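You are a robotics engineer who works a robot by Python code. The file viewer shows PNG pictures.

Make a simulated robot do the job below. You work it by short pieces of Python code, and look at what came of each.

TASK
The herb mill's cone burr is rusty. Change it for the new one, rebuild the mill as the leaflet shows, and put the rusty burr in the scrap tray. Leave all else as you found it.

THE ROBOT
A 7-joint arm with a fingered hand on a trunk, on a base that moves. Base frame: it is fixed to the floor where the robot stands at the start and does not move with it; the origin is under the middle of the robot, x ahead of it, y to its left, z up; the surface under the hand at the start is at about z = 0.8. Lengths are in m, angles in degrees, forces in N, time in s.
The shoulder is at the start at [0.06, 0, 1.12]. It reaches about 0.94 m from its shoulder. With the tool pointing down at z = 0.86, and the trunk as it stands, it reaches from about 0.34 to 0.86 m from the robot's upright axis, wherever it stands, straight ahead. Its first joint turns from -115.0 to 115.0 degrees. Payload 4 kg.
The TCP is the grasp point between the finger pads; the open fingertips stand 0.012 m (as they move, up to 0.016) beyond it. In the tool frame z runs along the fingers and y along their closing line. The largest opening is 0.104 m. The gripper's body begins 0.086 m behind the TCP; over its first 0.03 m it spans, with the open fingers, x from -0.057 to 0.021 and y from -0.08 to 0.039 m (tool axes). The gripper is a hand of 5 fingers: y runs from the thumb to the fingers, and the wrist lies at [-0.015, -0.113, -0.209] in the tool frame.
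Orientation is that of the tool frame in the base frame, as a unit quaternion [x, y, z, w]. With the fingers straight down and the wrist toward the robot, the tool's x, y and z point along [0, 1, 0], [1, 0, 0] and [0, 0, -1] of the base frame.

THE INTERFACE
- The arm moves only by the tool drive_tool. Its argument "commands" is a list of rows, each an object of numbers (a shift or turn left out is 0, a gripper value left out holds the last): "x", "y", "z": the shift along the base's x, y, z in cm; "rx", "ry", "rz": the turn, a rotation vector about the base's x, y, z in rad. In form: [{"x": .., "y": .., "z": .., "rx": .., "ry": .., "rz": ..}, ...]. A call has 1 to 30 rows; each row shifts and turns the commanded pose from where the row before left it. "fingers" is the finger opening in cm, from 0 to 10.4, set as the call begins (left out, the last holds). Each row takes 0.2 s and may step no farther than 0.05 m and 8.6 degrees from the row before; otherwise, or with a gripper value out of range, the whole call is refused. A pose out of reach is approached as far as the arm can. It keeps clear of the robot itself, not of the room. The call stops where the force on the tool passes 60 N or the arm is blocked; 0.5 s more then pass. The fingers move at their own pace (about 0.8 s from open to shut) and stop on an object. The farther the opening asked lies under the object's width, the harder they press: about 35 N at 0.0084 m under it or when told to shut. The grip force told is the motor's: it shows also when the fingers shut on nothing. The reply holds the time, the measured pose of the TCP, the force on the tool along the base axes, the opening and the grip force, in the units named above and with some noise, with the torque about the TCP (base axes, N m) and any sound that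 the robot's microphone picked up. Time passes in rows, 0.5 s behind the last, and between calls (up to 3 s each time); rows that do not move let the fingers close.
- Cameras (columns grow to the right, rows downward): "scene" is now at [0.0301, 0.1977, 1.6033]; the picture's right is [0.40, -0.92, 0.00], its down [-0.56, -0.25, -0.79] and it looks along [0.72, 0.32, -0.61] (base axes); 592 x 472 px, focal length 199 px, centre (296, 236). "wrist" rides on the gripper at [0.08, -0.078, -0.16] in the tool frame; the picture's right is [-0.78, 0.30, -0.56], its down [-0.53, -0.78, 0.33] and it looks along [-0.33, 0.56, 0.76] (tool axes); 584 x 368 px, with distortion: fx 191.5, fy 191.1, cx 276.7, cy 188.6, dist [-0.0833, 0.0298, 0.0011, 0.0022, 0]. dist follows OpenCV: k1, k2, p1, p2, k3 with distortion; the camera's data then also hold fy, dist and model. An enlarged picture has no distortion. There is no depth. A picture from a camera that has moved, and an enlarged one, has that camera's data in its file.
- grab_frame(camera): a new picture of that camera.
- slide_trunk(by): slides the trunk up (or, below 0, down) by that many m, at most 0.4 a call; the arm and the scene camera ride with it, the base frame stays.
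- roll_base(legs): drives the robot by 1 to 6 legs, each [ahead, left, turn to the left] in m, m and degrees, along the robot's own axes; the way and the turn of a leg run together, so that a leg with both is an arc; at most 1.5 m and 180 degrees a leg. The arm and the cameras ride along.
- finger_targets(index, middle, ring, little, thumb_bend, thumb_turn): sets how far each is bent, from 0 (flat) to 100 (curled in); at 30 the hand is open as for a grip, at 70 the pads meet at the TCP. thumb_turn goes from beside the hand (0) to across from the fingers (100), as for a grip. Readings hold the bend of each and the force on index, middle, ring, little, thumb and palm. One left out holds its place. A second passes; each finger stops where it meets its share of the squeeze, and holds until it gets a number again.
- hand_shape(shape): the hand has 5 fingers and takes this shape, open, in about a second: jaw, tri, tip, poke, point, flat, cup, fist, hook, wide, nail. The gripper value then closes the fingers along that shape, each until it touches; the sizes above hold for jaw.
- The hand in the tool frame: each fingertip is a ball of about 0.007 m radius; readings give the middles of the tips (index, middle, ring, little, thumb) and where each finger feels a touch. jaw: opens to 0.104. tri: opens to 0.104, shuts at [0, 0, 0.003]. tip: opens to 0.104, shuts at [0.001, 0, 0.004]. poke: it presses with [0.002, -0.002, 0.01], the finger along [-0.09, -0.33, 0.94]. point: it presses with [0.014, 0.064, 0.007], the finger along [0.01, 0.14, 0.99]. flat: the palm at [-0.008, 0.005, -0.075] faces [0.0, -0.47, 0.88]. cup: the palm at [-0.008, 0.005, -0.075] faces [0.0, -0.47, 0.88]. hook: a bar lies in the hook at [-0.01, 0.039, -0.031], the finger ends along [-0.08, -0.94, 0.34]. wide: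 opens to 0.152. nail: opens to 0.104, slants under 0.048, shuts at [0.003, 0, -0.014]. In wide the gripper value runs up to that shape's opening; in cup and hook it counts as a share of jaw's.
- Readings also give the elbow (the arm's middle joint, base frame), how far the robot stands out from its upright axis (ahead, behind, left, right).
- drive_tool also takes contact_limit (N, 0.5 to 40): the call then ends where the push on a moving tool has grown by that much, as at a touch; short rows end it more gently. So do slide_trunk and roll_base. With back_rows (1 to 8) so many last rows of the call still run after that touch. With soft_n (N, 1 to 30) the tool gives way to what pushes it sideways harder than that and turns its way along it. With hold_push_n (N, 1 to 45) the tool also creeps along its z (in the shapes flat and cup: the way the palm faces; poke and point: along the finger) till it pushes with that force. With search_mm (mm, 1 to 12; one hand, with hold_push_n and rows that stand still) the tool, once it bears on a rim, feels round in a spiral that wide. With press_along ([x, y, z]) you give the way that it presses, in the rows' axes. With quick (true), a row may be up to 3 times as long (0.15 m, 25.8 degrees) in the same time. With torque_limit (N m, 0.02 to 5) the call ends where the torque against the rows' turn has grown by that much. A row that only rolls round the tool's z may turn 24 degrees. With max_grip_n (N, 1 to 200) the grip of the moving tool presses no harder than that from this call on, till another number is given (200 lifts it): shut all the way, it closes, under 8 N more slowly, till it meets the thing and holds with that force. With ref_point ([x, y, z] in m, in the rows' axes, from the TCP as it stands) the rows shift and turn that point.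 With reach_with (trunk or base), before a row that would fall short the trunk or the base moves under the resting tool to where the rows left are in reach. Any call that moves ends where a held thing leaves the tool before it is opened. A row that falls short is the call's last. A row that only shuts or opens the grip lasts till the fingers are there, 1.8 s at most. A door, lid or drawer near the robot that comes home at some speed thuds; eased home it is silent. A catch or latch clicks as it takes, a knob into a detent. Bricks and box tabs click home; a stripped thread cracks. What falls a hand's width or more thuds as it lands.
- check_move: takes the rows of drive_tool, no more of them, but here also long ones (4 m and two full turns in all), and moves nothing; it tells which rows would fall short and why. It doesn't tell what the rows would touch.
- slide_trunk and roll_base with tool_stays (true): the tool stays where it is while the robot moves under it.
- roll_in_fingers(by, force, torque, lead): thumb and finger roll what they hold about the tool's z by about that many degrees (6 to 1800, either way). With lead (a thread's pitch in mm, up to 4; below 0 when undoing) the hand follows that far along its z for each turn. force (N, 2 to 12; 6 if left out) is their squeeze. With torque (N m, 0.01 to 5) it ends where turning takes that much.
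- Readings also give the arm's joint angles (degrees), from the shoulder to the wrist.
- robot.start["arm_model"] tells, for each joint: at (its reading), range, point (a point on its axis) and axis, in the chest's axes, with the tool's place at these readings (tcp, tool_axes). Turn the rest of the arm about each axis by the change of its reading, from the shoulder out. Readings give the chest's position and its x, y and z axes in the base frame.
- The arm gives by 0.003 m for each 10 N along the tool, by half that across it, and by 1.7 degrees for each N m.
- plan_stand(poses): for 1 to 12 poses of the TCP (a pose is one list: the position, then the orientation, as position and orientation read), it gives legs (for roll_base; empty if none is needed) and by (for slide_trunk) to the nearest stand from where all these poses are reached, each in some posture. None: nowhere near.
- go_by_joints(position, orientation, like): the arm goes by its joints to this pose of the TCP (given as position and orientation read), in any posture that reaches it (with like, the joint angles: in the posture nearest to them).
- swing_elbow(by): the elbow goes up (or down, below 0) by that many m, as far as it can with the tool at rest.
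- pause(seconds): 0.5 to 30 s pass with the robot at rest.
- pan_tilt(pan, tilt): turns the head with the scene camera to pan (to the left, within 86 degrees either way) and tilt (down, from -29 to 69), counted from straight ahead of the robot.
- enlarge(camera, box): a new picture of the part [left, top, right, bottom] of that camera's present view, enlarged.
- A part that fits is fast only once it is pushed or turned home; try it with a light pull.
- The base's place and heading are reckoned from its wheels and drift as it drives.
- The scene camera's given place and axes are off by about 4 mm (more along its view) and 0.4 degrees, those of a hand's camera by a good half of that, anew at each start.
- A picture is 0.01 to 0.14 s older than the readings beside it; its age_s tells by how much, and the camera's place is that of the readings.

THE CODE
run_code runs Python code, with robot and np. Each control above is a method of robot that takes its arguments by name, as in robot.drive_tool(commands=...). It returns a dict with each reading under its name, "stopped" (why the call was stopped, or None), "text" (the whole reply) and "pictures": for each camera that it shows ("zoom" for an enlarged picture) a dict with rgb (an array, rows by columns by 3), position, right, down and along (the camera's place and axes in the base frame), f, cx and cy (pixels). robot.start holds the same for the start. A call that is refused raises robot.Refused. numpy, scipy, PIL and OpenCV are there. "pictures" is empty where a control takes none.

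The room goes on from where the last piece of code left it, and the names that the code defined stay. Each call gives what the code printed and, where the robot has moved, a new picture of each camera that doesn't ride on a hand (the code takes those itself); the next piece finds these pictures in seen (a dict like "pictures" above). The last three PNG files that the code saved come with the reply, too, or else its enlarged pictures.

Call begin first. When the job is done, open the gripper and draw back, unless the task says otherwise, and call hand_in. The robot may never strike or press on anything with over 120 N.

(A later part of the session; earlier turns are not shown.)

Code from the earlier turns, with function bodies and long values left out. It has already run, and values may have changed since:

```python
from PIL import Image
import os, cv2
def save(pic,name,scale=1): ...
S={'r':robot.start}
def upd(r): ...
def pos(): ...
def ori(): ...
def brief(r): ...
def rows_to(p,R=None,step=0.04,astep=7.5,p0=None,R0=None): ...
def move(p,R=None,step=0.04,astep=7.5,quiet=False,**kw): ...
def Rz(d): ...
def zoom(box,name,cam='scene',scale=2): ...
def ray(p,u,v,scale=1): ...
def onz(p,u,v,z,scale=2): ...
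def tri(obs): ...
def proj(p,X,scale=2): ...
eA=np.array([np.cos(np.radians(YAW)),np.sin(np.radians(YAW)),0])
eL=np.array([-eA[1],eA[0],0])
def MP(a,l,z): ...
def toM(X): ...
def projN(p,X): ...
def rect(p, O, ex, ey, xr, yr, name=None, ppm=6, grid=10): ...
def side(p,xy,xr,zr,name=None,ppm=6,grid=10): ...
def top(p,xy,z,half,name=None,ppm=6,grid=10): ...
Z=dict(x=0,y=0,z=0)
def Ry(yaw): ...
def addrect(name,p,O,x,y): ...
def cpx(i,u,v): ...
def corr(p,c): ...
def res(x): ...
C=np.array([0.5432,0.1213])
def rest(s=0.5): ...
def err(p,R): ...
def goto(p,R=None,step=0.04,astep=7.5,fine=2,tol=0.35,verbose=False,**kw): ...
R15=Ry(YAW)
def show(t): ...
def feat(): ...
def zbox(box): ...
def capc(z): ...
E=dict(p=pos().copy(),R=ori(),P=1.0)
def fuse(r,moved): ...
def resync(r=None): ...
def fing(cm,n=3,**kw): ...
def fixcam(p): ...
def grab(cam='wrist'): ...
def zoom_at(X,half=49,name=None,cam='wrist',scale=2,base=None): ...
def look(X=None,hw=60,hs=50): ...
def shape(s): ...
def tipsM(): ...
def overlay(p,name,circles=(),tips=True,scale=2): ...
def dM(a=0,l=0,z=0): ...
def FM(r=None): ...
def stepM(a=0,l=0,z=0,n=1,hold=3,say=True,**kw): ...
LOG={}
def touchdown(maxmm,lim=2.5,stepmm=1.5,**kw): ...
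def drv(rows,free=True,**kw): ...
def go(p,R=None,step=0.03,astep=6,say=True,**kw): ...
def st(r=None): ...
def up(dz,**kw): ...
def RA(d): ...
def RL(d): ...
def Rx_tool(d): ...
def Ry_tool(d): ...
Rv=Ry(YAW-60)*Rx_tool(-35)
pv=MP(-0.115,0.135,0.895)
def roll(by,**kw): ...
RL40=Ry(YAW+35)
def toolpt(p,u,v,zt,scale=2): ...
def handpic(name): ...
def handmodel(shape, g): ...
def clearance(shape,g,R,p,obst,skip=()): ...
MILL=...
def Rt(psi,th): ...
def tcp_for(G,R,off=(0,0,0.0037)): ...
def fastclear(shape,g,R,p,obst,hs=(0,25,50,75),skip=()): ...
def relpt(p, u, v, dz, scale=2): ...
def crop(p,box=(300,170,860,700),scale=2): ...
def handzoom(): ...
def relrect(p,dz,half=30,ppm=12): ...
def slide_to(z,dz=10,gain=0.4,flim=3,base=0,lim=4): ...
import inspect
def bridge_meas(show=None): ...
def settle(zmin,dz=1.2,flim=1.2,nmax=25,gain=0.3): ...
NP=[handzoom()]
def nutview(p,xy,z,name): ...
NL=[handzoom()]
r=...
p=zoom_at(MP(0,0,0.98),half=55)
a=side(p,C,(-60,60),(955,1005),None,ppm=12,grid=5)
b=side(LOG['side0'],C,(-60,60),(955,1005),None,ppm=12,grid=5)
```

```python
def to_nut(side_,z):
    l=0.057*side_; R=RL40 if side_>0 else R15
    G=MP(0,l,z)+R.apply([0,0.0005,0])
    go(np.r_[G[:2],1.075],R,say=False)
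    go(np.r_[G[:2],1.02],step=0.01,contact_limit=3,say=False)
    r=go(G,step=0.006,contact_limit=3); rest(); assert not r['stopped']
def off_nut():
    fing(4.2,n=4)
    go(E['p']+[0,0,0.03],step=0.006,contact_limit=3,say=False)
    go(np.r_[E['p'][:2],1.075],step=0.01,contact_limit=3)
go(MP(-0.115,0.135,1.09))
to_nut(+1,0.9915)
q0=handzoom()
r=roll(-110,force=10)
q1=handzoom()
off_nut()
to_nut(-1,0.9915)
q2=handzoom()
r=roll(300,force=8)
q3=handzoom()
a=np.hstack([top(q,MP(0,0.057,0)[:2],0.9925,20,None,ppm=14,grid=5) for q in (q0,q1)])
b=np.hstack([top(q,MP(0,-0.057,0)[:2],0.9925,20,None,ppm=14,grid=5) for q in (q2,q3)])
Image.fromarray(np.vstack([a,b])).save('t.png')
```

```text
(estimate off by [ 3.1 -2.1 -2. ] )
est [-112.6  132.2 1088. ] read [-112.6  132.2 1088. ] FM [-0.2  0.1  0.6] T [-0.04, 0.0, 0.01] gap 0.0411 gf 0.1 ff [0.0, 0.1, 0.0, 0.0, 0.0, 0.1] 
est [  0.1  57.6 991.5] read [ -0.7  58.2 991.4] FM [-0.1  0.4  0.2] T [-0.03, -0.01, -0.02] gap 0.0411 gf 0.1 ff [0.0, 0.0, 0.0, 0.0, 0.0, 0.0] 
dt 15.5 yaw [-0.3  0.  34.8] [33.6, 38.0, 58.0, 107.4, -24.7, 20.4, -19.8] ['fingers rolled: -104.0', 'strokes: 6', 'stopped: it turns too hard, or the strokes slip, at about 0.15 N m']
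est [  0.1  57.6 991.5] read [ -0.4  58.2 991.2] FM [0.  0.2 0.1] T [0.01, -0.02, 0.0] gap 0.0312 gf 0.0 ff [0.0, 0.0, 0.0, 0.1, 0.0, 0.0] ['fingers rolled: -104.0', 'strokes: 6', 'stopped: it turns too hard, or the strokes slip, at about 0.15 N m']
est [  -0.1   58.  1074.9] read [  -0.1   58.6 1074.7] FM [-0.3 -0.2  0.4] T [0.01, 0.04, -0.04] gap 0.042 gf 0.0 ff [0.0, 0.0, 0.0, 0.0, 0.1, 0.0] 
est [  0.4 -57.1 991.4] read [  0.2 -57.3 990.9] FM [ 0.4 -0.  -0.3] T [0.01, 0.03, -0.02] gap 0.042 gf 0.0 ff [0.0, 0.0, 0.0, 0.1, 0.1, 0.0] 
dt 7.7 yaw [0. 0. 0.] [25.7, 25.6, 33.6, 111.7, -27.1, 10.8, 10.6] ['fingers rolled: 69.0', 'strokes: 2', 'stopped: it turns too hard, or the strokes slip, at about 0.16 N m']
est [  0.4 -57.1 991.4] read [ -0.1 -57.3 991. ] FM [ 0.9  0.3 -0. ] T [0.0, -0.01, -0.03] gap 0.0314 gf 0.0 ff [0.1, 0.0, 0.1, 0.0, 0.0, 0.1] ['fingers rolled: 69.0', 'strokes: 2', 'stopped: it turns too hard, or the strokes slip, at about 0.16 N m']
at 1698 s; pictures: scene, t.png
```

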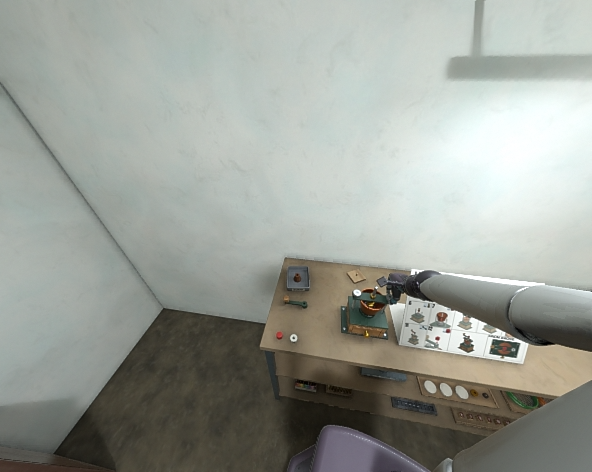

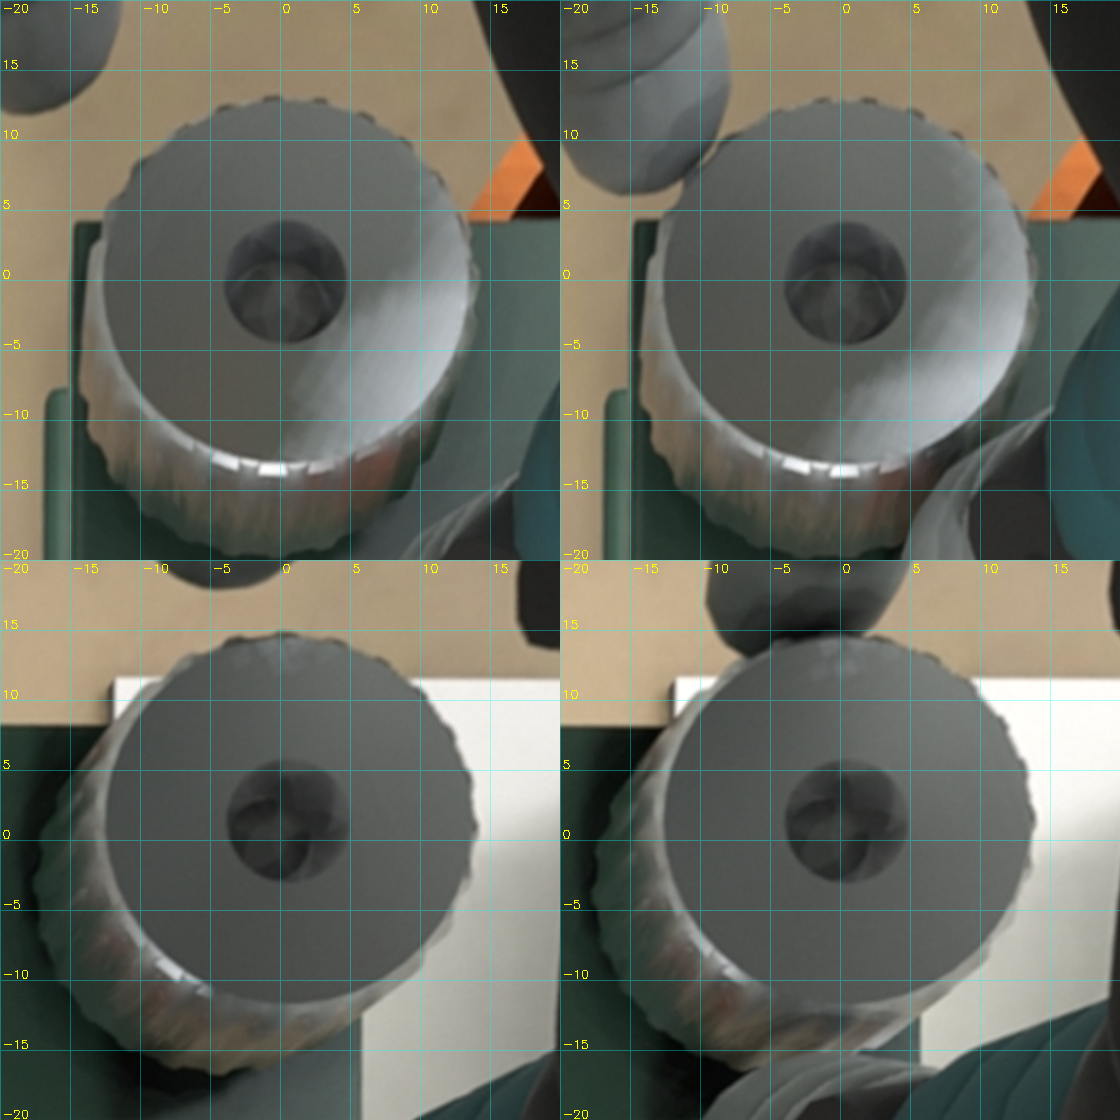

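```python
off_nut()
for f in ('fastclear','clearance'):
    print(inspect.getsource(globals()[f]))
print(type(MILL), len(MILL), MILL if len(MILL)<30 else '')
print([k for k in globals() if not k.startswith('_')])
```

```text
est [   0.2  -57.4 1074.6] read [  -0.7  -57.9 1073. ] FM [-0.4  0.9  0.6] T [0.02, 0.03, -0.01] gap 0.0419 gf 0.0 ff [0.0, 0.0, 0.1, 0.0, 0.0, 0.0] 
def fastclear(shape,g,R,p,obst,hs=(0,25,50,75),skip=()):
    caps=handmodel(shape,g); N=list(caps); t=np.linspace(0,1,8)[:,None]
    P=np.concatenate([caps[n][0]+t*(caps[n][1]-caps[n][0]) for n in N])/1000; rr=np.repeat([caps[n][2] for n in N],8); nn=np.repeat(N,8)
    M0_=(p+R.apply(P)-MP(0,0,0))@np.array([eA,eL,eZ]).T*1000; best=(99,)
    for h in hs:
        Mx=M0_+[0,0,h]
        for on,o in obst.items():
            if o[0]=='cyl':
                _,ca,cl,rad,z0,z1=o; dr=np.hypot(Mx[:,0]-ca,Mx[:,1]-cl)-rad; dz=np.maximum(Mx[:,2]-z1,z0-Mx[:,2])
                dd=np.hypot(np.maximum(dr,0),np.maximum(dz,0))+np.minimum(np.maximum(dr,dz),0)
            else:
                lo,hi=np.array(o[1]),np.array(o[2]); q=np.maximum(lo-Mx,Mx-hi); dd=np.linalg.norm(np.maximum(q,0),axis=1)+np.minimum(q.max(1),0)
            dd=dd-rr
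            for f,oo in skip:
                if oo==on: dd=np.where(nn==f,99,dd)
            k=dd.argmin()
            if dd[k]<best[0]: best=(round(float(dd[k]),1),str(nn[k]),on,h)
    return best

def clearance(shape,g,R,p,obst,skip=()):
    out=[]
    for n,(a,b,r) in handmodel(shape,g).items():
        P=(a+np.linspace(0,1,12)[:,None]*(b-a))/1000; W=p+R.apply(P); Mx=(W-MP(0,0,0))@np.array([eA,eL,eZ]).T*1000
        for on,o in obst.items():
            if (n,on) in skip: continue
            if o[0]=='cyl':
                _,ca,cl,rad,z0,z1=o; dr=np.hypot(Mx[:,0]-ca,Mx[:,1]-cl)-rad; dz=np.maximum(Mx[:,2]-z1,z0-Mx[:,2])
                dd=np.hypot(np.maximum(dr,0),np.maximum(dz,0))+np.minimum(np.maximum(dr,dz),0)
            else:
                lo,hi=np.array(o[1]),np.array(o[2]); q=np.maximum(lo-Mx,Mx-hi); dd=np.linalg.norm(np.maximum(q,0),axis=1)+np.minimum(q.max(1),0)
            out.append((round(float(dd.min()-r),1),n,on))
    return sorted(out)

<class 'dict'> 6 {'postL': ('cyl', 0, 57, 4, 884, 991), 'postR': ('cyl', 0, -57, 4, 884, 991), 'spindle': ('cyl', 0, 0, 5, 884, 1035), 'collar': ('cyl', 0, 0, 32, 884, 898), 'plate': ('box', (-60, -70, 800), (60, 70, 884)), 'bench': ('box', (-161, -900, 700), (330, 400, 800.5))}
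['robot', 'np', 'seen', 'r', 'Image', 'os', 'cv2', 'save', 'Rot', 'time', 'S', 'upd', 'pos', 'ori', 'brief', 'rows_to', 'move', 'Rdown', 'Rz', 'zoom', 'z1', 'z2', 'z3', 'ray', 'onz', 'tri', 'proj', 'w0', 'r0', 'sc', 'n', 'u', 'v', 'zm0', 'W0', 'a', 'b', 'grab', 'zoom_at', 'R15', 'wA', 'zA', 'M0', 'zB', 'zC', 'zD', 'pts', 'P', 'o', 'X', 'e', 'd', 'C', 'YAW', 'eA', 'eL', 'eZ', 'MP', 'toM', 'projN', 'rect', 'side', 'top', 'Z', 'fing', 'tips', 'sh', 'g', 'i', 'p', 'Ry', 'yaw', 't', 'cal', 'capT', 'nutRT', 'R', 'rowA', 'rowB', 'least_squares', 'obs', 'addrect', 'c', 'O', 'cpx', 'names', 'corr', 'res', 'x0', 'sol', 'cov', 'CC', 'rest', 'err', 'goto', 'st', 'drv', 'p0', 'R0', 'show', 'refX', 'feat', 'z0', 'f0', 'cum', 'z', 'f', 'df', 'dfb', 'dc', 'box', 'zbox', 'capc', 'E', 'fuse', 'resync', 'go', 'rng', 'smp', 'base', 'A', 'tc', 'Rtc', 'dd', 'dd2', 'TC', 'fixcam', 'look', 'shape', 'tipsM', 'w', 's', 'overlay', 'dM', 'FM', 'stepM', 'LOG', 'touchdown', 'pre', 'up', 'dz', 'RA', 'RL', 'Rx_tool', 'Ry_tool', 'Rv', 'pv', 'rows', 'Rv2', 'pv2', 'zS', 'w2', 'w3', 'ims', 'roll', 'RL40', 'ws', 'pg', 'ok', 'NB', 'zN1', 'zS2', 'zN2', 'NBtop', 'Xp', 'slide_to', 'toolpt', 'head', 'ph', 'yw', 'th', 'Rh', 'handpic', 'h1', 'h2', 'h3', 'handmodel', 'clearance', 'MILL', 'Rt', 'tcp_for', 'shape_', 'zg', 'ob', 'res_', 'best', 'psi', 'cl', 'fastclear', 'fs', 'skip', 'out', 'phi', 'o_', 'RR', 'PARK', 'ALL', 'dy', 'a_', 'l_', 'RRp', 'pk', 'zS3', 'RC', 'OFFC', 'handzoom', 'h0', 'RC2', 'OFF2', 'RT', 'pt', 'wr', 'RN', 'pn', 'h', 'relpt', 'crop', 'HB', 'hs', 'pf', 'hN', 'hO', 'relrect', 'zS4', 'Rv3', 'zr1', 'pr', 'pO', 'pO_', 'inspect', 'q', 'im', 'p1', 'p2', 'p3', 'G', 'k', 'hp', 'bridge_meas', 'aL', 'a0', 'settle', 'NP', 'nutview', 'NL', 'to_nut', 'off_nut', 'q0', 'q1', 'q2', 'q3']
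at 1704 s; pictures: scene
```

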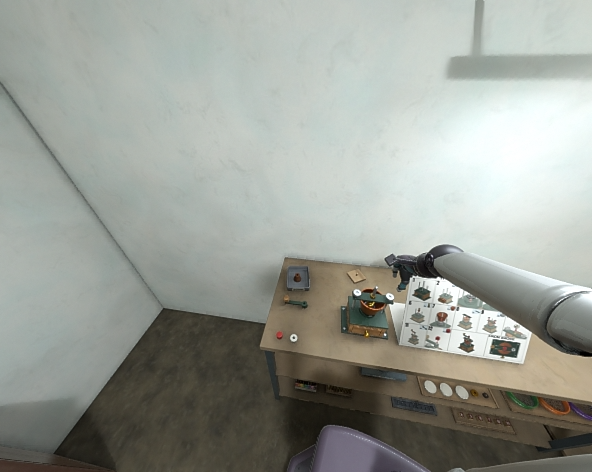

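```python
OB={'spindle':('cyl',0,0,5,884,1035),'sleeve':('cyl',0,0,9,884,989),'bridge':('box',(-16,-72,969),(16,72,977.5)),'hopper':('cyl',0,0,46.5,900,969.5)}
for yw in range(-30,75,10):
    R=Rz(yw)*R15
    print(yw,[clearance('tri',g,R,MP(0,0.057,0.9915),{'spindle':OB['spindle']})[0] for g in (2.0,4.2)])
```

```text
-30 [(3.2, 'lit2', 'spindle'), (3.2, 'lit2', 'spindle')]
-20 [(0.2, 'lit2', 'spindle'), (0.2, 'lit2', 'spindle')]
-10 [(2.2, 'lit2', 'spindle'), (2.2, 'lit2', 'spindle')]
0 [(5.6, 'lit1', 'spindle'), (5.6, 'lit1', 'spindle')]
10 [(6.5, 'lit1', 'spindle'), (6.5, 'lit1', 'spindle')]
20 [(9.0, 'lit1', 'spindle'), (9.0, 'lit1', 'spindle')]
30 [(13.8, 'lit1', 'spindle'), (13.8, 'lit1', 'spindle')]
40 [(19.8, 'lit1', 'spindle'), (19.8, 'lit1', 'spindle')]
50 [(22.3, 'thb2', 'spindle'), (22.2, 'thb2', 'spindle')]
60 [(17.4, 'thb2', 'spindle'), (17.2, 'thb2', 'spindle')]
70 [(13.2, 'thb2', 'spindle'), (12.9, 'thb2', 'spindle')]
at 1704 s; pictures: none, as the robot has not moved
```

```python
go(MP(0,0.057,1.075),Rz(25)*R15); shape('tri'); fing(4.2)
R=Rz(25)*R15
G=MP(0,0.057,0.9915)+R.apply([0,0.0005,0])
go(np.r_[G[:2],1.02],step=0.01,contact_limit=3,say=False)
r=go(G,step=0.006,contact_limit=3); rest(); assert not r['stopped']
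q0=handzoom()
fing(3.3); fing(0,n=5,max_grip_n=22); st()
def twist(deg,n,tl=0.7):
    r=drv([{'rz':np.radians(deg)/n}]*n,free=False,torque_limit=tl); st(r)
    print('  yaw',np.degrees((ori()*R15.inv()).as_rotvec()).round(1),'elbow',r['elbow'])
    return r
for k in range(3):
    r=twist(35/3,4)
    if r['stopped']: break
rest(); st()
q1=handzoom()
Image.fromarray(np.hstack([top(q,MP(0,0.057,0)[:2],0.9925,22,None,ppm=14,grid=5) for q in (q0,q1)])).save('t.png')
```

```text
est [   0.    56.9 1075.4] read [   0.    56.4 1077.2] FM [-0.1  0.7  0. ] T [-0.02, -0.02, -0.01] gap 0.0419 gf 0.0 ff [0.0, 0.0, 0.0, 0.1, 0.0, 0.0] 
est [  0.7  57.3 991.5] read [  1.6  57.7 991.3] FM [ 0.8 -1.6  0.6] T [-0.03, -0.05, 0.0] gap 0.041 gf 0.1 ff [0.0, 0.1, 0.0, 0.0, 0.0, 0.0] 
est [  0.7  57.3 991.5] read [  0.4  57.8 990.8] FM [-0.   0.6  0.1] T [0.0, -0.05, 0.0] gap 0.0182 gf 18.4 ff [6.7, 8.4, 0.0, 0.0, 14.9, 0.0] 
est [  0.7  57.3 991.5] read [  0.9  56.7 991. ] FM [-2.6 -0.9 -1.7] T [-0.03, 0.0, -0.14] gap 0.0168 gf 22.1 ff [9.9, 10.6, 0.0, 0.0, 21.2, 0.0] 
  yaw [-0.2  0.1 36.4] elbow [0.2438, -0.1307, 1.3883]
est [  0.7  57.3 991.5] read [  1.6  57.6 991.6] FM [-1.4 -3.5  0.6] T [-0.04, -0.06, -0.27] gap 0.0164 gf 21.9 ff [9.6, 12.8, 0.0, 0.0, 23.7, 0.1] 
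  yaw [-0.3 -0.  47.7] elbow [0.2636, -0.1636, 1.3535]
est [  0.7  57.3 991.5] read [  0.   57.6 991.9] FM [-2.2 -2.2  1. ] T [0.01, -0.02, -0.23] gap 0.0163 gf 21.9 ff [9.4, 12.2, 0.1, 0.0, 22.7, 0.0] 
  yaw [ 0.3 -0.1 59.6] elbow [0.2774, -0.1859, 1.3194]
est [  0.7  57.3 991.5] read [  0.   57.6 991.9] FM [-2.8 -2.3  0.4] T [0.01, -0.06, -0.3] gap 0.0163 gf 22.2 ff [9.3, 12.2, 0.1, 0.1, 22.7, 0.0]
at 1721 s; pictures: scene, t.png
```

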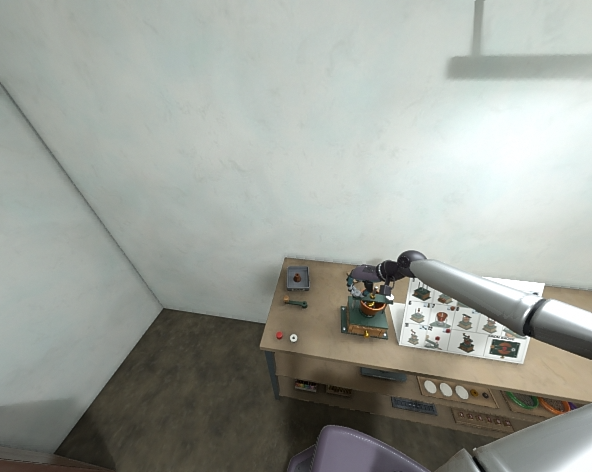

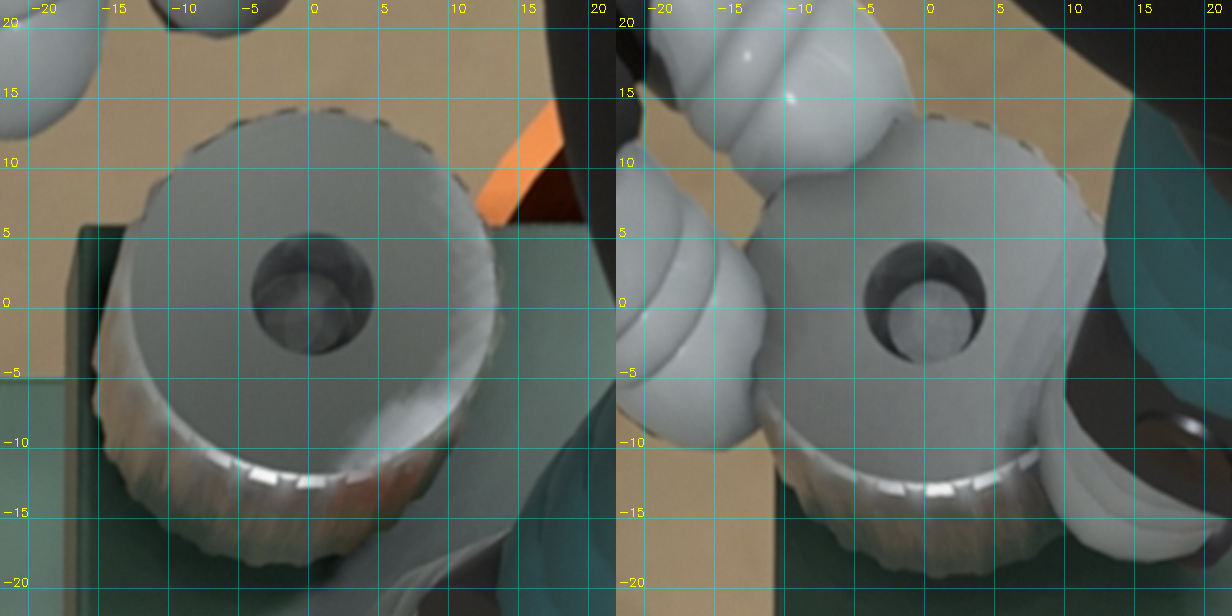

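```python
def polar(p,xy,z,r0=10.5,r1=16,a0=-180,a1=180,ppm=10,ppd=4):
    an=np.radians(np.arange(a0,a1,1/ppd)); rr=np.arange(r1,r0,-1/ppm)/1000
    X=np.r_[xy[:2],z]+rr[:,None,None]*(np.cos(an)[None,:,None]*eA+np.sin(an)[None,:,None]*eL)
    u,v=projN(p,X)
    im=cv2.remap(np.ascontiguousarray(p['rgb']),u.astype('float32'),v.astype('float32'),cv2.INTER_CUBIC)
    for d in range(a0,a1,15): cv2.line(im,((d-a0)*ppd,0),((d-a0)*ppd,8),(0,255,255),1)
    return im
PP=[q0,q1]
fing(4.2,n=5); st(); PP.append(handzoom())
go(E['p'],Rz(25)*R15,astep=4,contact_limit=4); rest(); PP.append(handzoom())
fing(3.3); fing(0,n=7,max_grip_n=26); st(); PP.append(handzoom())
for k in range(9):
    r=drv([{'rz':np.radians(2)}]*2+[Z]*3,free=False,torque_limit=0.7); print(k,r['torque'],FM().round(1),r['finger_gap'],r['stopped'])
    PP.append(handzoom())
    if r['stopped']: break
Image.fromarray(np.vstack([polar(q,MP(0.0005,0.057,0),0.992,a0=-90,a1=270) for q in PP])).save('t.png')
```

```text
est [  0.7  57.3 991.5] read [  0.4  58.  991.6] FM [-0.3 -0.4 -0.6] T [0.0, 0.0, 0.05] gap 0.0427 gf 0.0 ff [0.0, 0.0, 0.0, 0.1, 0.0, 0.1] 
est [  0.7  57.3 991.5] read [  1.   58.5 992.1] FM [0.7 0.  0.2] T [0.0, 0.0, 0.0] gap 0.0427 gf 0.0 ff [0.0, 0.0, 0.0, 0.1, 0.0, 0.0] 
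est [  0.7  57.3 991.5] read [  1.1  58.  991.7] FM [0.3 0.5 0.1] T [0.02, -0.04, 0.01] gap 0.0159 gf 18.2 ff [8.7, 8.7, 0.0, 0.0, 17.0, 0.0] 
0 [0.03, -0.02, -0.06] [ 0.3  4.  -0.2] 0.015 None
1 [-0.01, -0.07, -0.24] [ 0.2 -0.1 -0.4] 0.0139 None
2 [-0.04, -0.08, -0.26] [ 0.7 -2.5  0.3] 0.0139 None
3 [0.04, -0.09, -0.21] [ 0.  -1.8  1.1] 0.0138 None
4 [0.08, -0.1, -0.23] [-0.8  0.5  0.9] 0.0138 None
5 [0.05, -0.12, -0.2] [-1.3  1.9  3.2] 0.0139 None
6 [0.07, -0.1, -0.17] [-2.5  1.4  3. ] 0.0135 None
7 [0.09, -0.07, -0.21] [-2.2  1.7  1.2] 0.0135 None
8 [0.09, -0.05, -0.17] [-0.4  2.2  3. ] 0.0135 None
at 1742 s; pictures: scene, t.png
```

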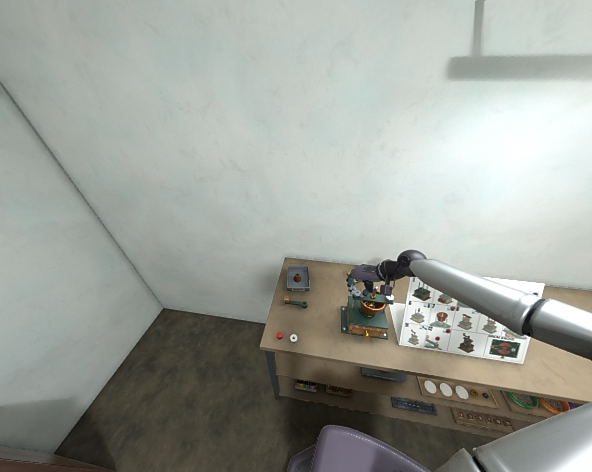

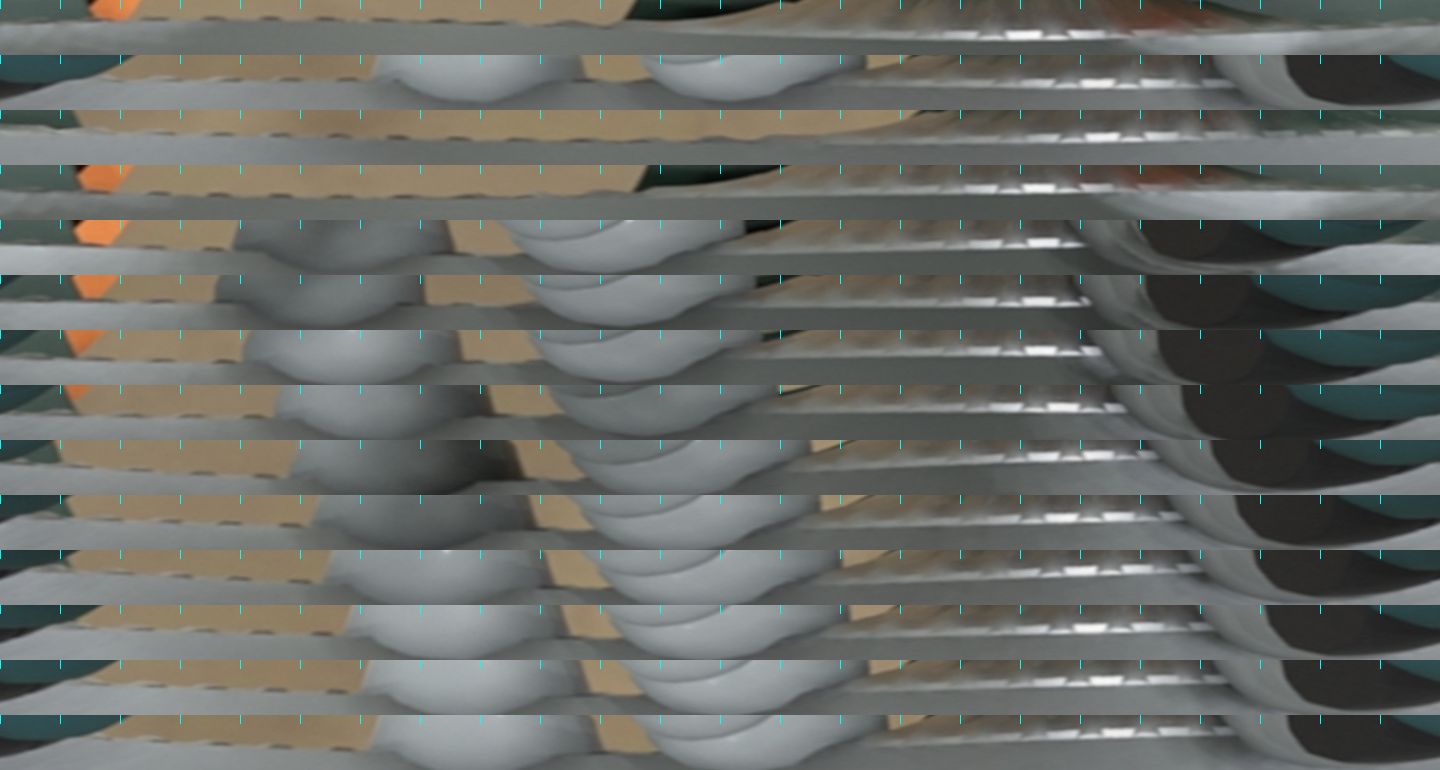

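```python
fing(4.2,n=5); st()
go(E['p'],Rz(28)*R15,astep=4,contact_limit=4); rest(); PP=[handzoom()]
fing(3.3); fing(0,n=7,max_grip_n=22); st(); PP.append(handzoom())
for k in range(7):
    r=drv([{'rz':np.radians(2)}]*2+[Z]*3,free=False,torque_limit=0.7); print(k,r['torque'],FM().round(1),r['finger_gap'],r['stopped'])
    PP.append(handzoom())
    if r['stopped']: break
Image.fromarray(np.vstack([polar(q,MP(0.0005,0.057,0),0.992,a0=-90,a1=270) for q in PP])).save('t.png')
fing(4.2,n=5)
go(E['p'],RL40,astep=4,contact_limit=4)
off_nut()
shape('tip'); fing(4.2)
to_nut(-1,0.9915)
q2=handzoom()
r=roll(300,force=8)
q3=handzoom()
b=np.hstack([top(q,MP(0,-0.057,0)[:2],0.9925,20,None,ppm=14,grid=5) for q in (q2,q3)])
Image.fromarray(b).save('t2.png')
```

```text
est [  0.7  57.3 991.5] read [  0.9  56.9 989.9] FM [-0.   0.7  0.8] T [0.0, 0.01, 0.0] gap 0.0442 gf 0.0 ff [0.0, 0.0, 0.0, 0.1, 0.0, 0.0] 
est [  0.7  57.3 991.5] read [  0.6  57.4 989.6] FM [-0.8  0.3 -0.1] T [0.02, -0.01, 0.01] gap 0.0442 gf 0.0 ff [0.1, 0.0, 0.0, 0.0, 0.1, 0.0] 
est [  0.7  57.3 991.5] read [  0.8  58.8 990.5] FM [-0.3 -0.5 -0.1] T [-0.06, -0.02, -0.04] gap 0.0147 gf 22.2 ff [9.2, 9.1, 0.0, 0.1, 20.9, 0.0] 
0 [0.05, -0.02, -0.06] [-1.5  0.2 -3.6] 0.0141 None
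1 [0.06, -0.01, -0.13] [-2.3  0.7 -1.7] 0.0147 None
2 [0.04, -0.04, -0.16] [-0.5  0.3 -1.2] 0.014 None
3 [0.03, -0.02, -0.16] [-1.1  1.7 -1.4] 0.0138 None
4 [-0.01, -0.02, -0.16] [-3.4  2.8  0.4] 0.0138 None
5 [0.04, -0.02, -0.12] [-3.4  3.3 -0.4] 0.0139 None
6 [-0.01, -0.02, -0.09] [-3.1  3.1  0.1] 0.0139 None
est [  0.7  57.3 991.5] read [  0.4  57.9 991. ] FM [ 0.1 -0.3 -0.2] T [-0.03, 0.02, -0.04] gap 0.0431 gf 0.0 ff [0.1, 0.0, 0.0, 0.1, 0.0, 0.1] 
est [   0.7   57.7 1075.2] read [   1.1   58.9 1075.7] FM [-0.5  0.5  1.4] T [0.0, -0.01, 0.0] gap 0.0431 gf 0.1 ff [0.0, 0.0, 0.1, 0.0, 0.0, 0.1] 
est [  0.5 -56.9 991.2] read [  0.5 -56.6 990.1] FM [-0.3  1.2 -0.9] T [-0.01, 0.03, 0.01] gap 0.0418 gf 0.1 ff [0.1, 0.0, 0.1, 0.1, 0.0, 0.0] 
dt 7.6 yaw [-0.2 -0.4  0. ] [27.6, 25.9, 36.2, 111.9, -34.2, 11.2, 17.2] ['fingers rolled: 65.0', 'strokes: 2', 'stopped: it turns too hard, or the strokes slip, at about 0.23 N m']
est [  0.5 -56.9 991.2] read [  0.4 -56.4 989.7] FM [0.1 0.  0.2] T [0.01, -0.01, -0.03] gap 0.0314 gf 0.0 ff [0.1, 0.0, 0.0, 0.0, 0.0, 0.1] ['fingers rolled: 65.0', 'strokes: 2', 'stopped: it turns too hard, or the strokes slip, at about 0.23 N m']
at 1787 s; pictures: scene, t.png, t2.png
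```

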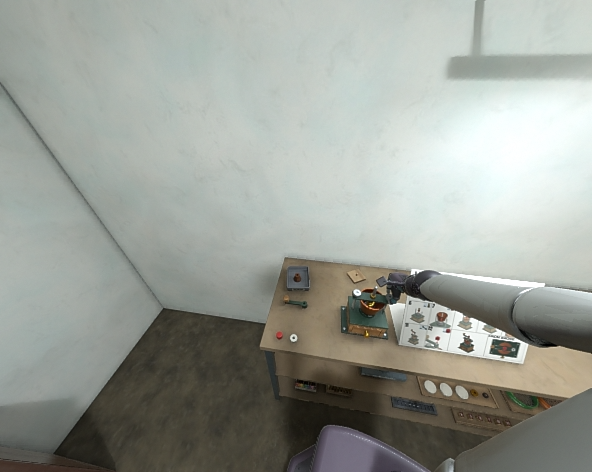

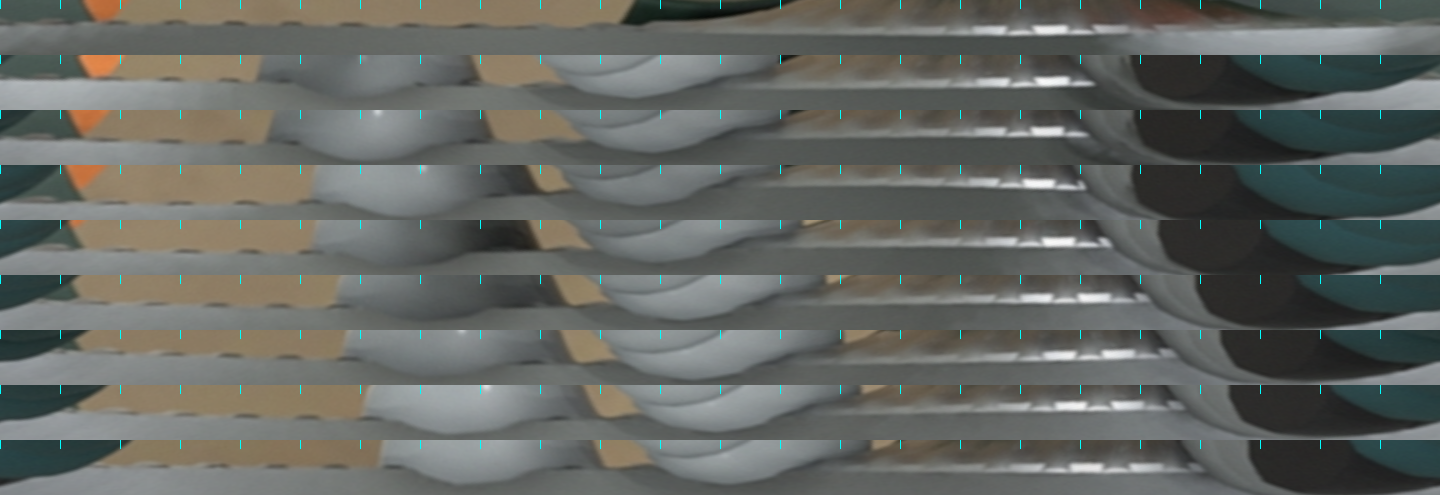

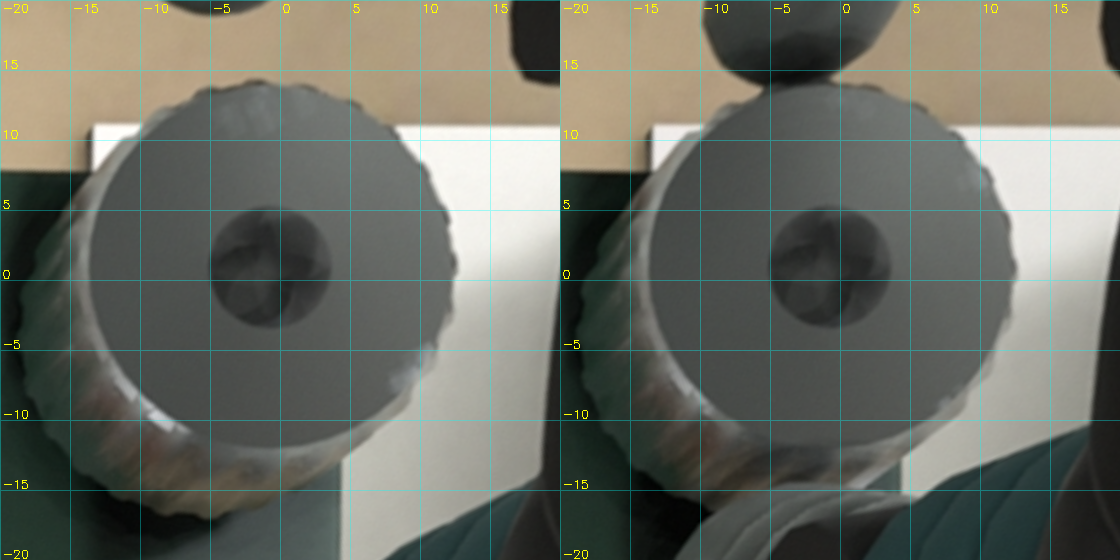

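```python
off_nut()
go(MP(-0.115,0.135,1.09),Rv); go(pv); rest()
p=zoom_at(MP(0,0,0.98),half=49)
LOG['side_nuts2']=p
a=side(p,C,(-60,60),(960,1000),None,ppm=12,grid=5)
c=side(LOG['side_nuts'],C,(-60,60),(960,1000),None,ppm=12,grid=5)
b=side(LOG['side0'],C,(-60,60),(960,1000),None,ppm=12,grid=5)
Image.fromarray(np.vstack([a,c,b])).save('s1.png')
```

```text
est [   0.5  -56.7 1075.1] read [   0.8  -56.5 1075.5] FM [ 0.1  0.2 -0.9] T [-0.02, -0.03, 0.01] gap 0.0422 gf 0.1 ff [0.0, 0.0, 0.0, 0.0, 0.0, 0.0] 
est [-114.5  135.1 1090.2] read [-112.7  135.3 1090.8] FM [-0.1  0.2  0.1] T [0.01, -0.01, -0.05] gap 0.0422 gf 0.0 ff [0.1, 0.0, 0.0, 0.0, 0.1, 0.1] 
est [-114.7  134.5  895. ] read [-113.7  133.   895. ] FM [-0.1  0.4 -0.7] T [-0.03, -0.04, 0.02] gap 0.0422 gf 0.0 ff [0.0, 0.0, 0.1, 0.0, 0.1, 0.0]
at 1799 s; pictures: scene, s1.png
```

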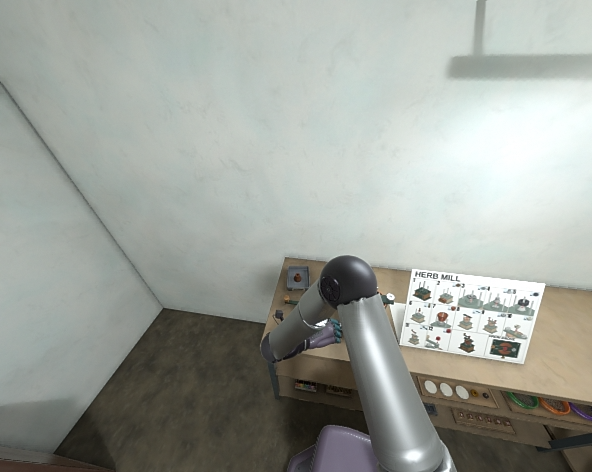

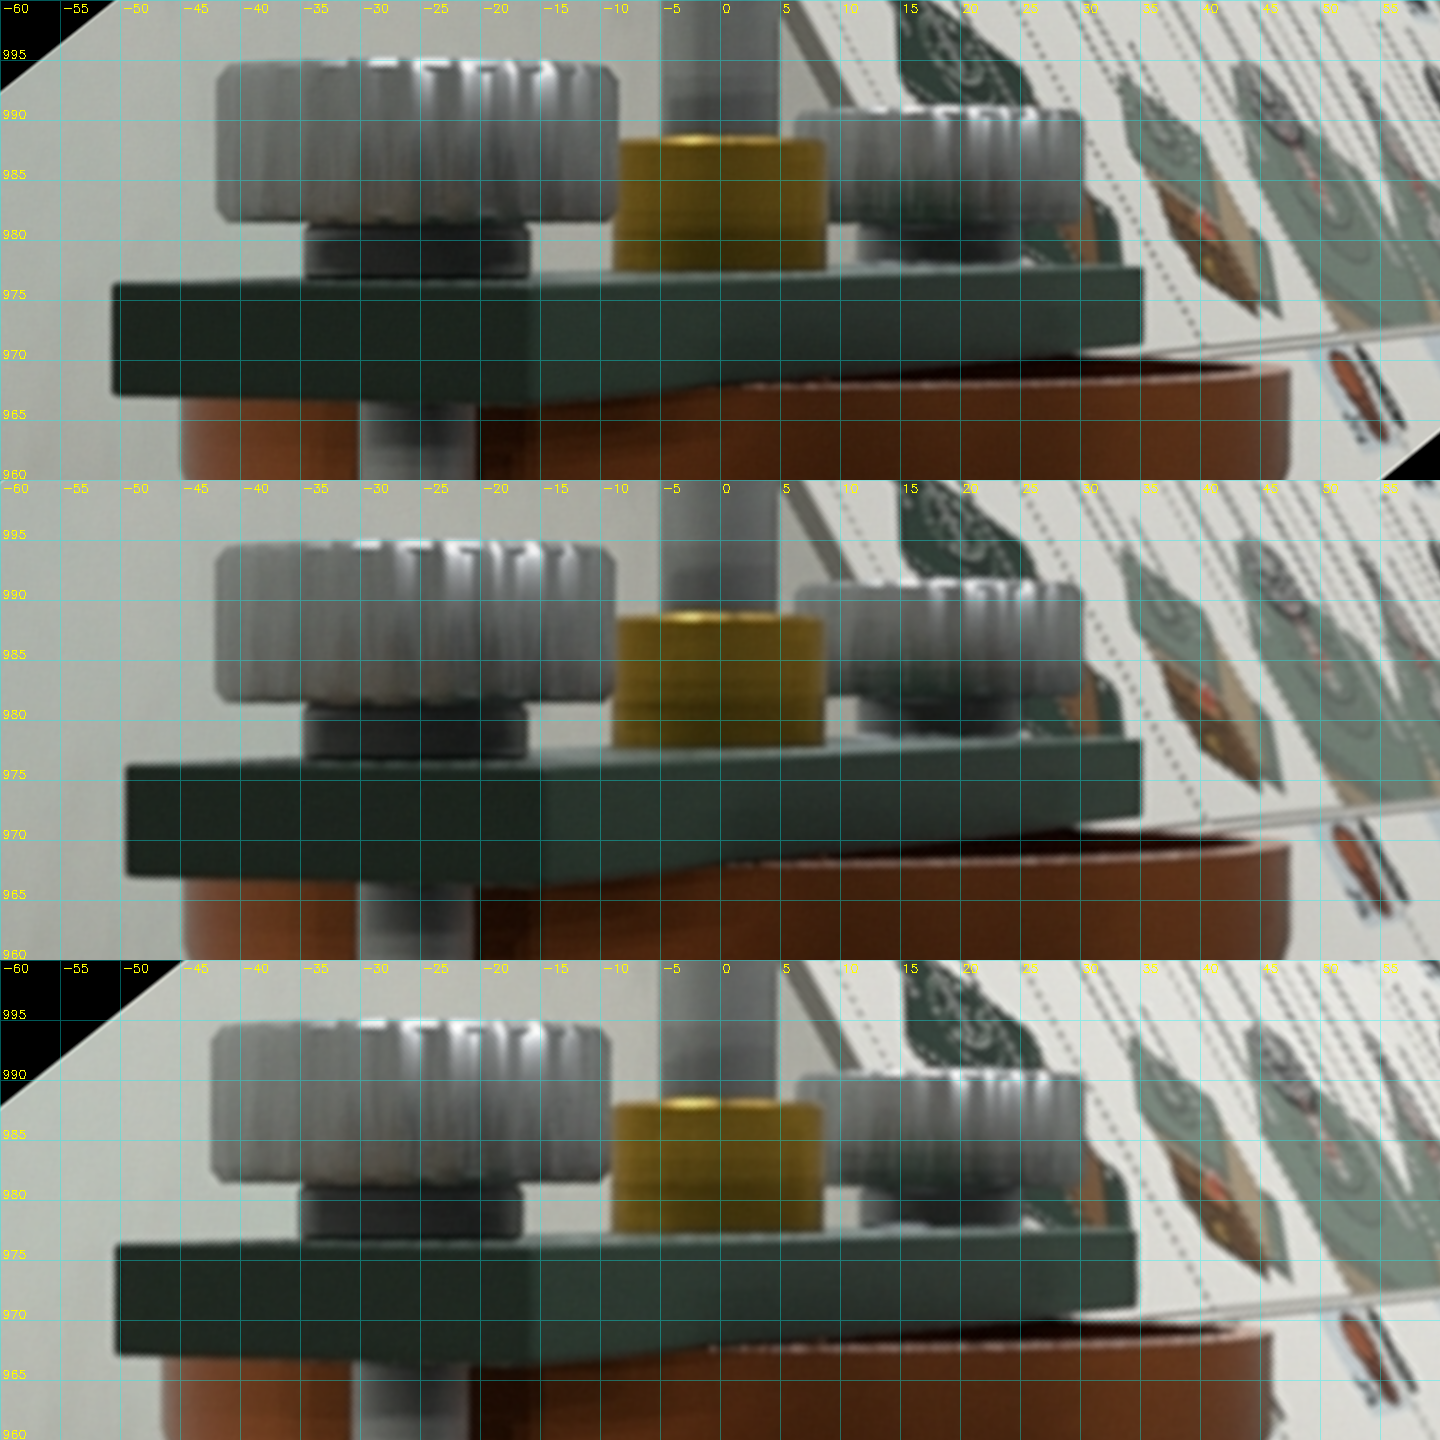

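```python
go(MP(-0.115,0.135,1.09))
to_nut(+1,0.9915)
q0=handzoom()
r=roll(100,force=7)
q1=handzoom()
Image.fromarray(np.hstack([top(q,MP(0,0.057,0)[:2],0.9925,20,None,ppm=14,grid=5) for q in (q0,q1)])).save('t2.png')
off_nut()
go(MP(-0.113,0.275,1.06),R15); shape('tri'); fing(4.4)
go(MP(-0.113,0.275,0.85)); rest(); st(); print(S['r']['elbow'],tipsM())
p=zoom_at(MP(-0.114,0.275,0.813),half=60)
top(p,MP(-0.114,0.275,0)[:2],0.813,30,'t.png',ppm=12,grid=5)
```

```text
est [-114.4  135.1 1090.2] read [-112.8  135.6 1090.9] FM [ 0.3 -0.1  0.7] T [0.0, 0.0, 0.0] gap 0.0422 gf 0.0 ff [0.0, 0.0, 0.0, 0.1, 0.1, 0.0] 
est [  0.2  57.3 991.8] read [ -0.6  57.1 993. ] FM [-0.1 -0.8  0.1] T [-0.01, -0.04, -0.02] gap 0.0422 gf 0.1 ff [0.0, 0.0, 0.0, 0.0, 0.0, 0.0] 
dt 7.5 yaw [-0.1  0.2 34.9] [33.5, 37.2, 57.3, 107.5, -21.2, 20.5, -22.9] ['fingers rolled: 60.0', 'strokes: 2', 'stopped: it turns too hard, or the strokes slip, at about 0.21 N m']
est [  0.2  57.3 991.8] read [ -0.4  56.8 993. ] FM [0.8 1.2 0.1] T [-0.02, 0.0, -0.02] gap 0.027 gf 0.1 ff [0.0, 0.0, 0.0, 0.0, 0.1, 0.0] ['fingers rolled: 60.0', 'strokes: 2', 'stopped: it turns too hard, or the strokes slip, at about 0.21 N m']
est [  -0.1   57.7 1074.9] read [  -0.6   58.5 1074.4] FM [ 0.  -0.3  0. ] T [0.0, 0.03, 0.02] gap 0.0408 gf 0.1 ff [0.1, 0.0, 0.0, 0.0, 0.1, 0.0] 
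est [-113.1  275.1 1060.2] read [-113.4  275.6 1060.7] FM [-0.1 -0.  -0.2] T [0.02, -0.01, 0.0] gap 0.0408 gf 0.0 ff [0.1, 0.0, 0.1, 0.0, 0.0, 0.0] 
est [-113.2  274.8  849.9] read [-113.7  274.1  849.5] FM [ 0.3 -0.2 -0.2] T [0.02, 0.01, 0.04] gap 0.0432 gf 0.0 ff [0.1, 0.1, 0.0, 0.0, 0.1, 0.0] 
est [-113.2  274.8  849.9] read [-113.5  274.   849.4] FM [0.4 0.1 0.1] T [0.0, 0.02, -0.01] gap 0.0432 gf 0.1 ff [0.1, 0.1, 0.0, 0.0, 0.0, 0.0] 
[0.2366, 0.1547, 1.3781] [[-83.5, 282.9, 846.1], [-84.1, 266.0, 846.1], [-120.4, 249.5, 905.3], [-122.2, 238.9, 911.3], [-143.5, 274.2, 846.7]]
at 1832 s; pictures: scene, t2.png, t.png
```

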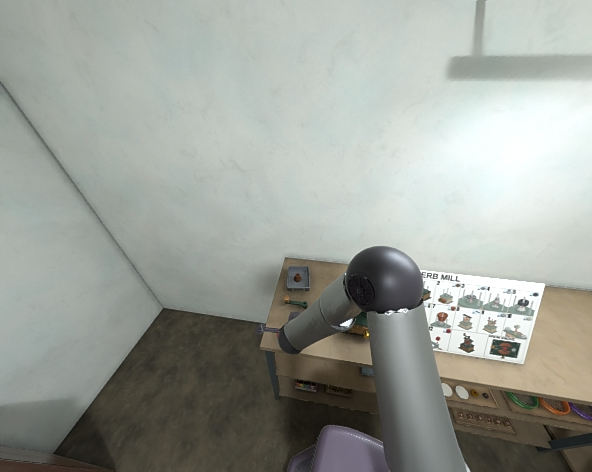

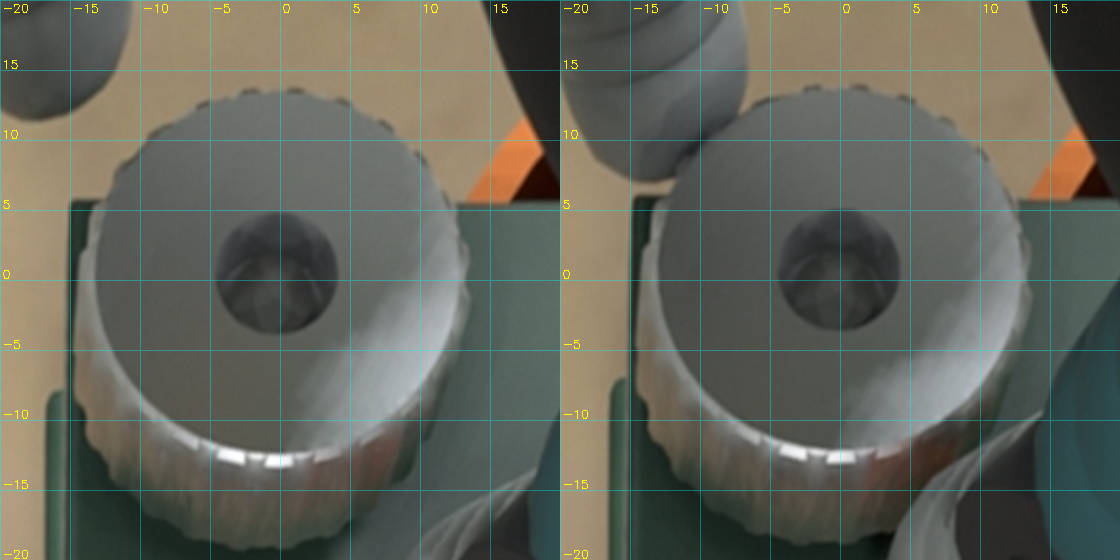

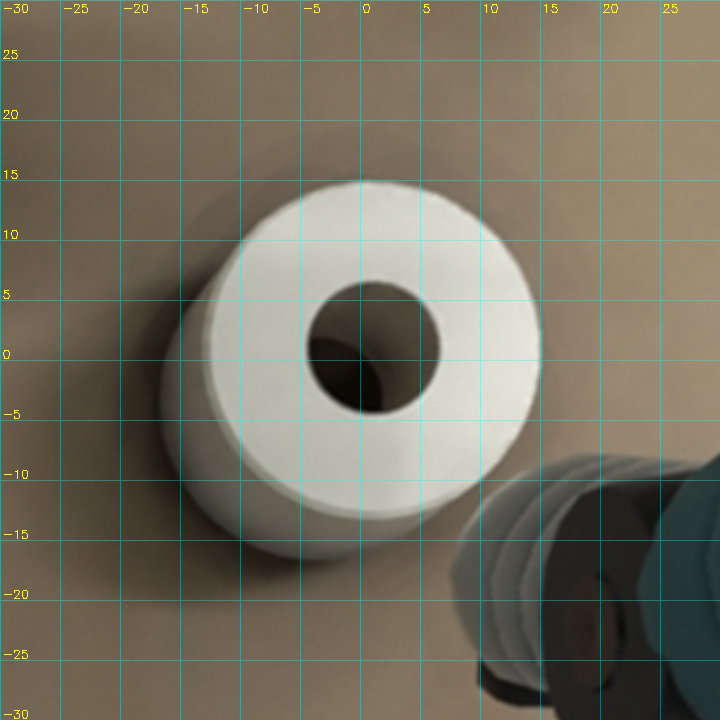

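```python
r=go(MP(-0.1125,0.2739,0.8135),step=0.005,contact_limit=3); rest(); st()
assert not r['stopped']
fing(3.4); fing(0,n=6,max_grip_n=12); st(); print(tipsM())
stepM(z=12,n=4,hold=4)
p2=handzoom()
top(p2,E['p'][:2],0.825,30,'t0.png',ppm=12,grid=5)
assert S['r']['finger_gap']>0.015
go(np.r_[E['p'][:2],1.085],step=0.025)
go(MP(0,0,1.085),step=0.02); rest(); st(); print(S['r']['elbow'])
p=zoom_at(MP(0,0,1.06),half=55,name='a.png')
a=np.hstack([top(p,C,1.035,20,None,ppm=16,grid=5),top(p,C,E['p'][2]-0.0005,20,None,ppm=16,grid=5)])
Image.fromarray(a).save('t.png')
```

```text
est [-112.7  274.   813.3] read [-113.4  274.3  812.8] FM [-0.5  0.2 -1. ] T [0.0, 0.04, -0.04] gap 0.0432 gf 0.1 ff [0.2, 0.0, 0.0, 0.0, 0.0, 0.0] 
est [-112.7  274.   813.3] read [-113.7  274.2  812.6] FM [-0.5  0.2 -0.1] T [-0.01, 0.01, -0.02] gap 0.0432 gf 0.1 ff [0.0, 0.1, 0.0, 0.2, 0.0, 0.0] 
est [-112.7  274.   813.3] read [-113.7  274.3  812.7] FM [ 0. -0.  0.] T [-0.02, -0.02, 0.01] gap 0.0196 gf 10.5 ff [3.7, 4.4, 0.1, 0.0, 8.3, 0.0] 
[[-98.4, 282.5, 809.0], [-95.0, 265.2, 809.5], [-118.9, 249.4, 876.8], [-119.4, 238.2, 883.3], [-130.6, 273.8, 809.9]]
est [-112.7  274.   825.3] read [-113.2  274.2  825.1] FM [-0.1  0.1 -0.1] T [-0.01, -0.02, 0.01] gap 0.0185 ff [5.2, 5.6, 0.1, 0.0, 10.3, 0.0]  []
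est [-112.6  273.9 1084.3] read [-112.3  273.5 1082.4] FM [-0.1 -0.1  0.1] T [-0.01, 0.04, -0.01] gap 0.0195 gf 12.1 ff [5.2, 6.7, 0.1, 0.1, 11.2, 0.1] 
est [   0.4    0.2 1084.8] read [   1.4    0.7 1084.3] FM [ 0.3 -0.   0.1] T [-0.02, -0.02, 0.0] gap 0.019 gf 11.6 ff [4.8, 6.2, 0.0, 0.2, 10.4, 0.0] 
est [   0.4    0.2 1084.8] read [   0.9    0.2 1085.6] FM [ 0.   0.1 -0.2] T [0.0, 0.01, -0.01] gap 0.019 gf 12.0 ff [4.7, 6.2, 0.1, 0.1, 10.4, 0.0] 
[0.1318, -0.026, 1.4586]
at 1848 s; pictures: scene, t0.png, a.png, t.png
```

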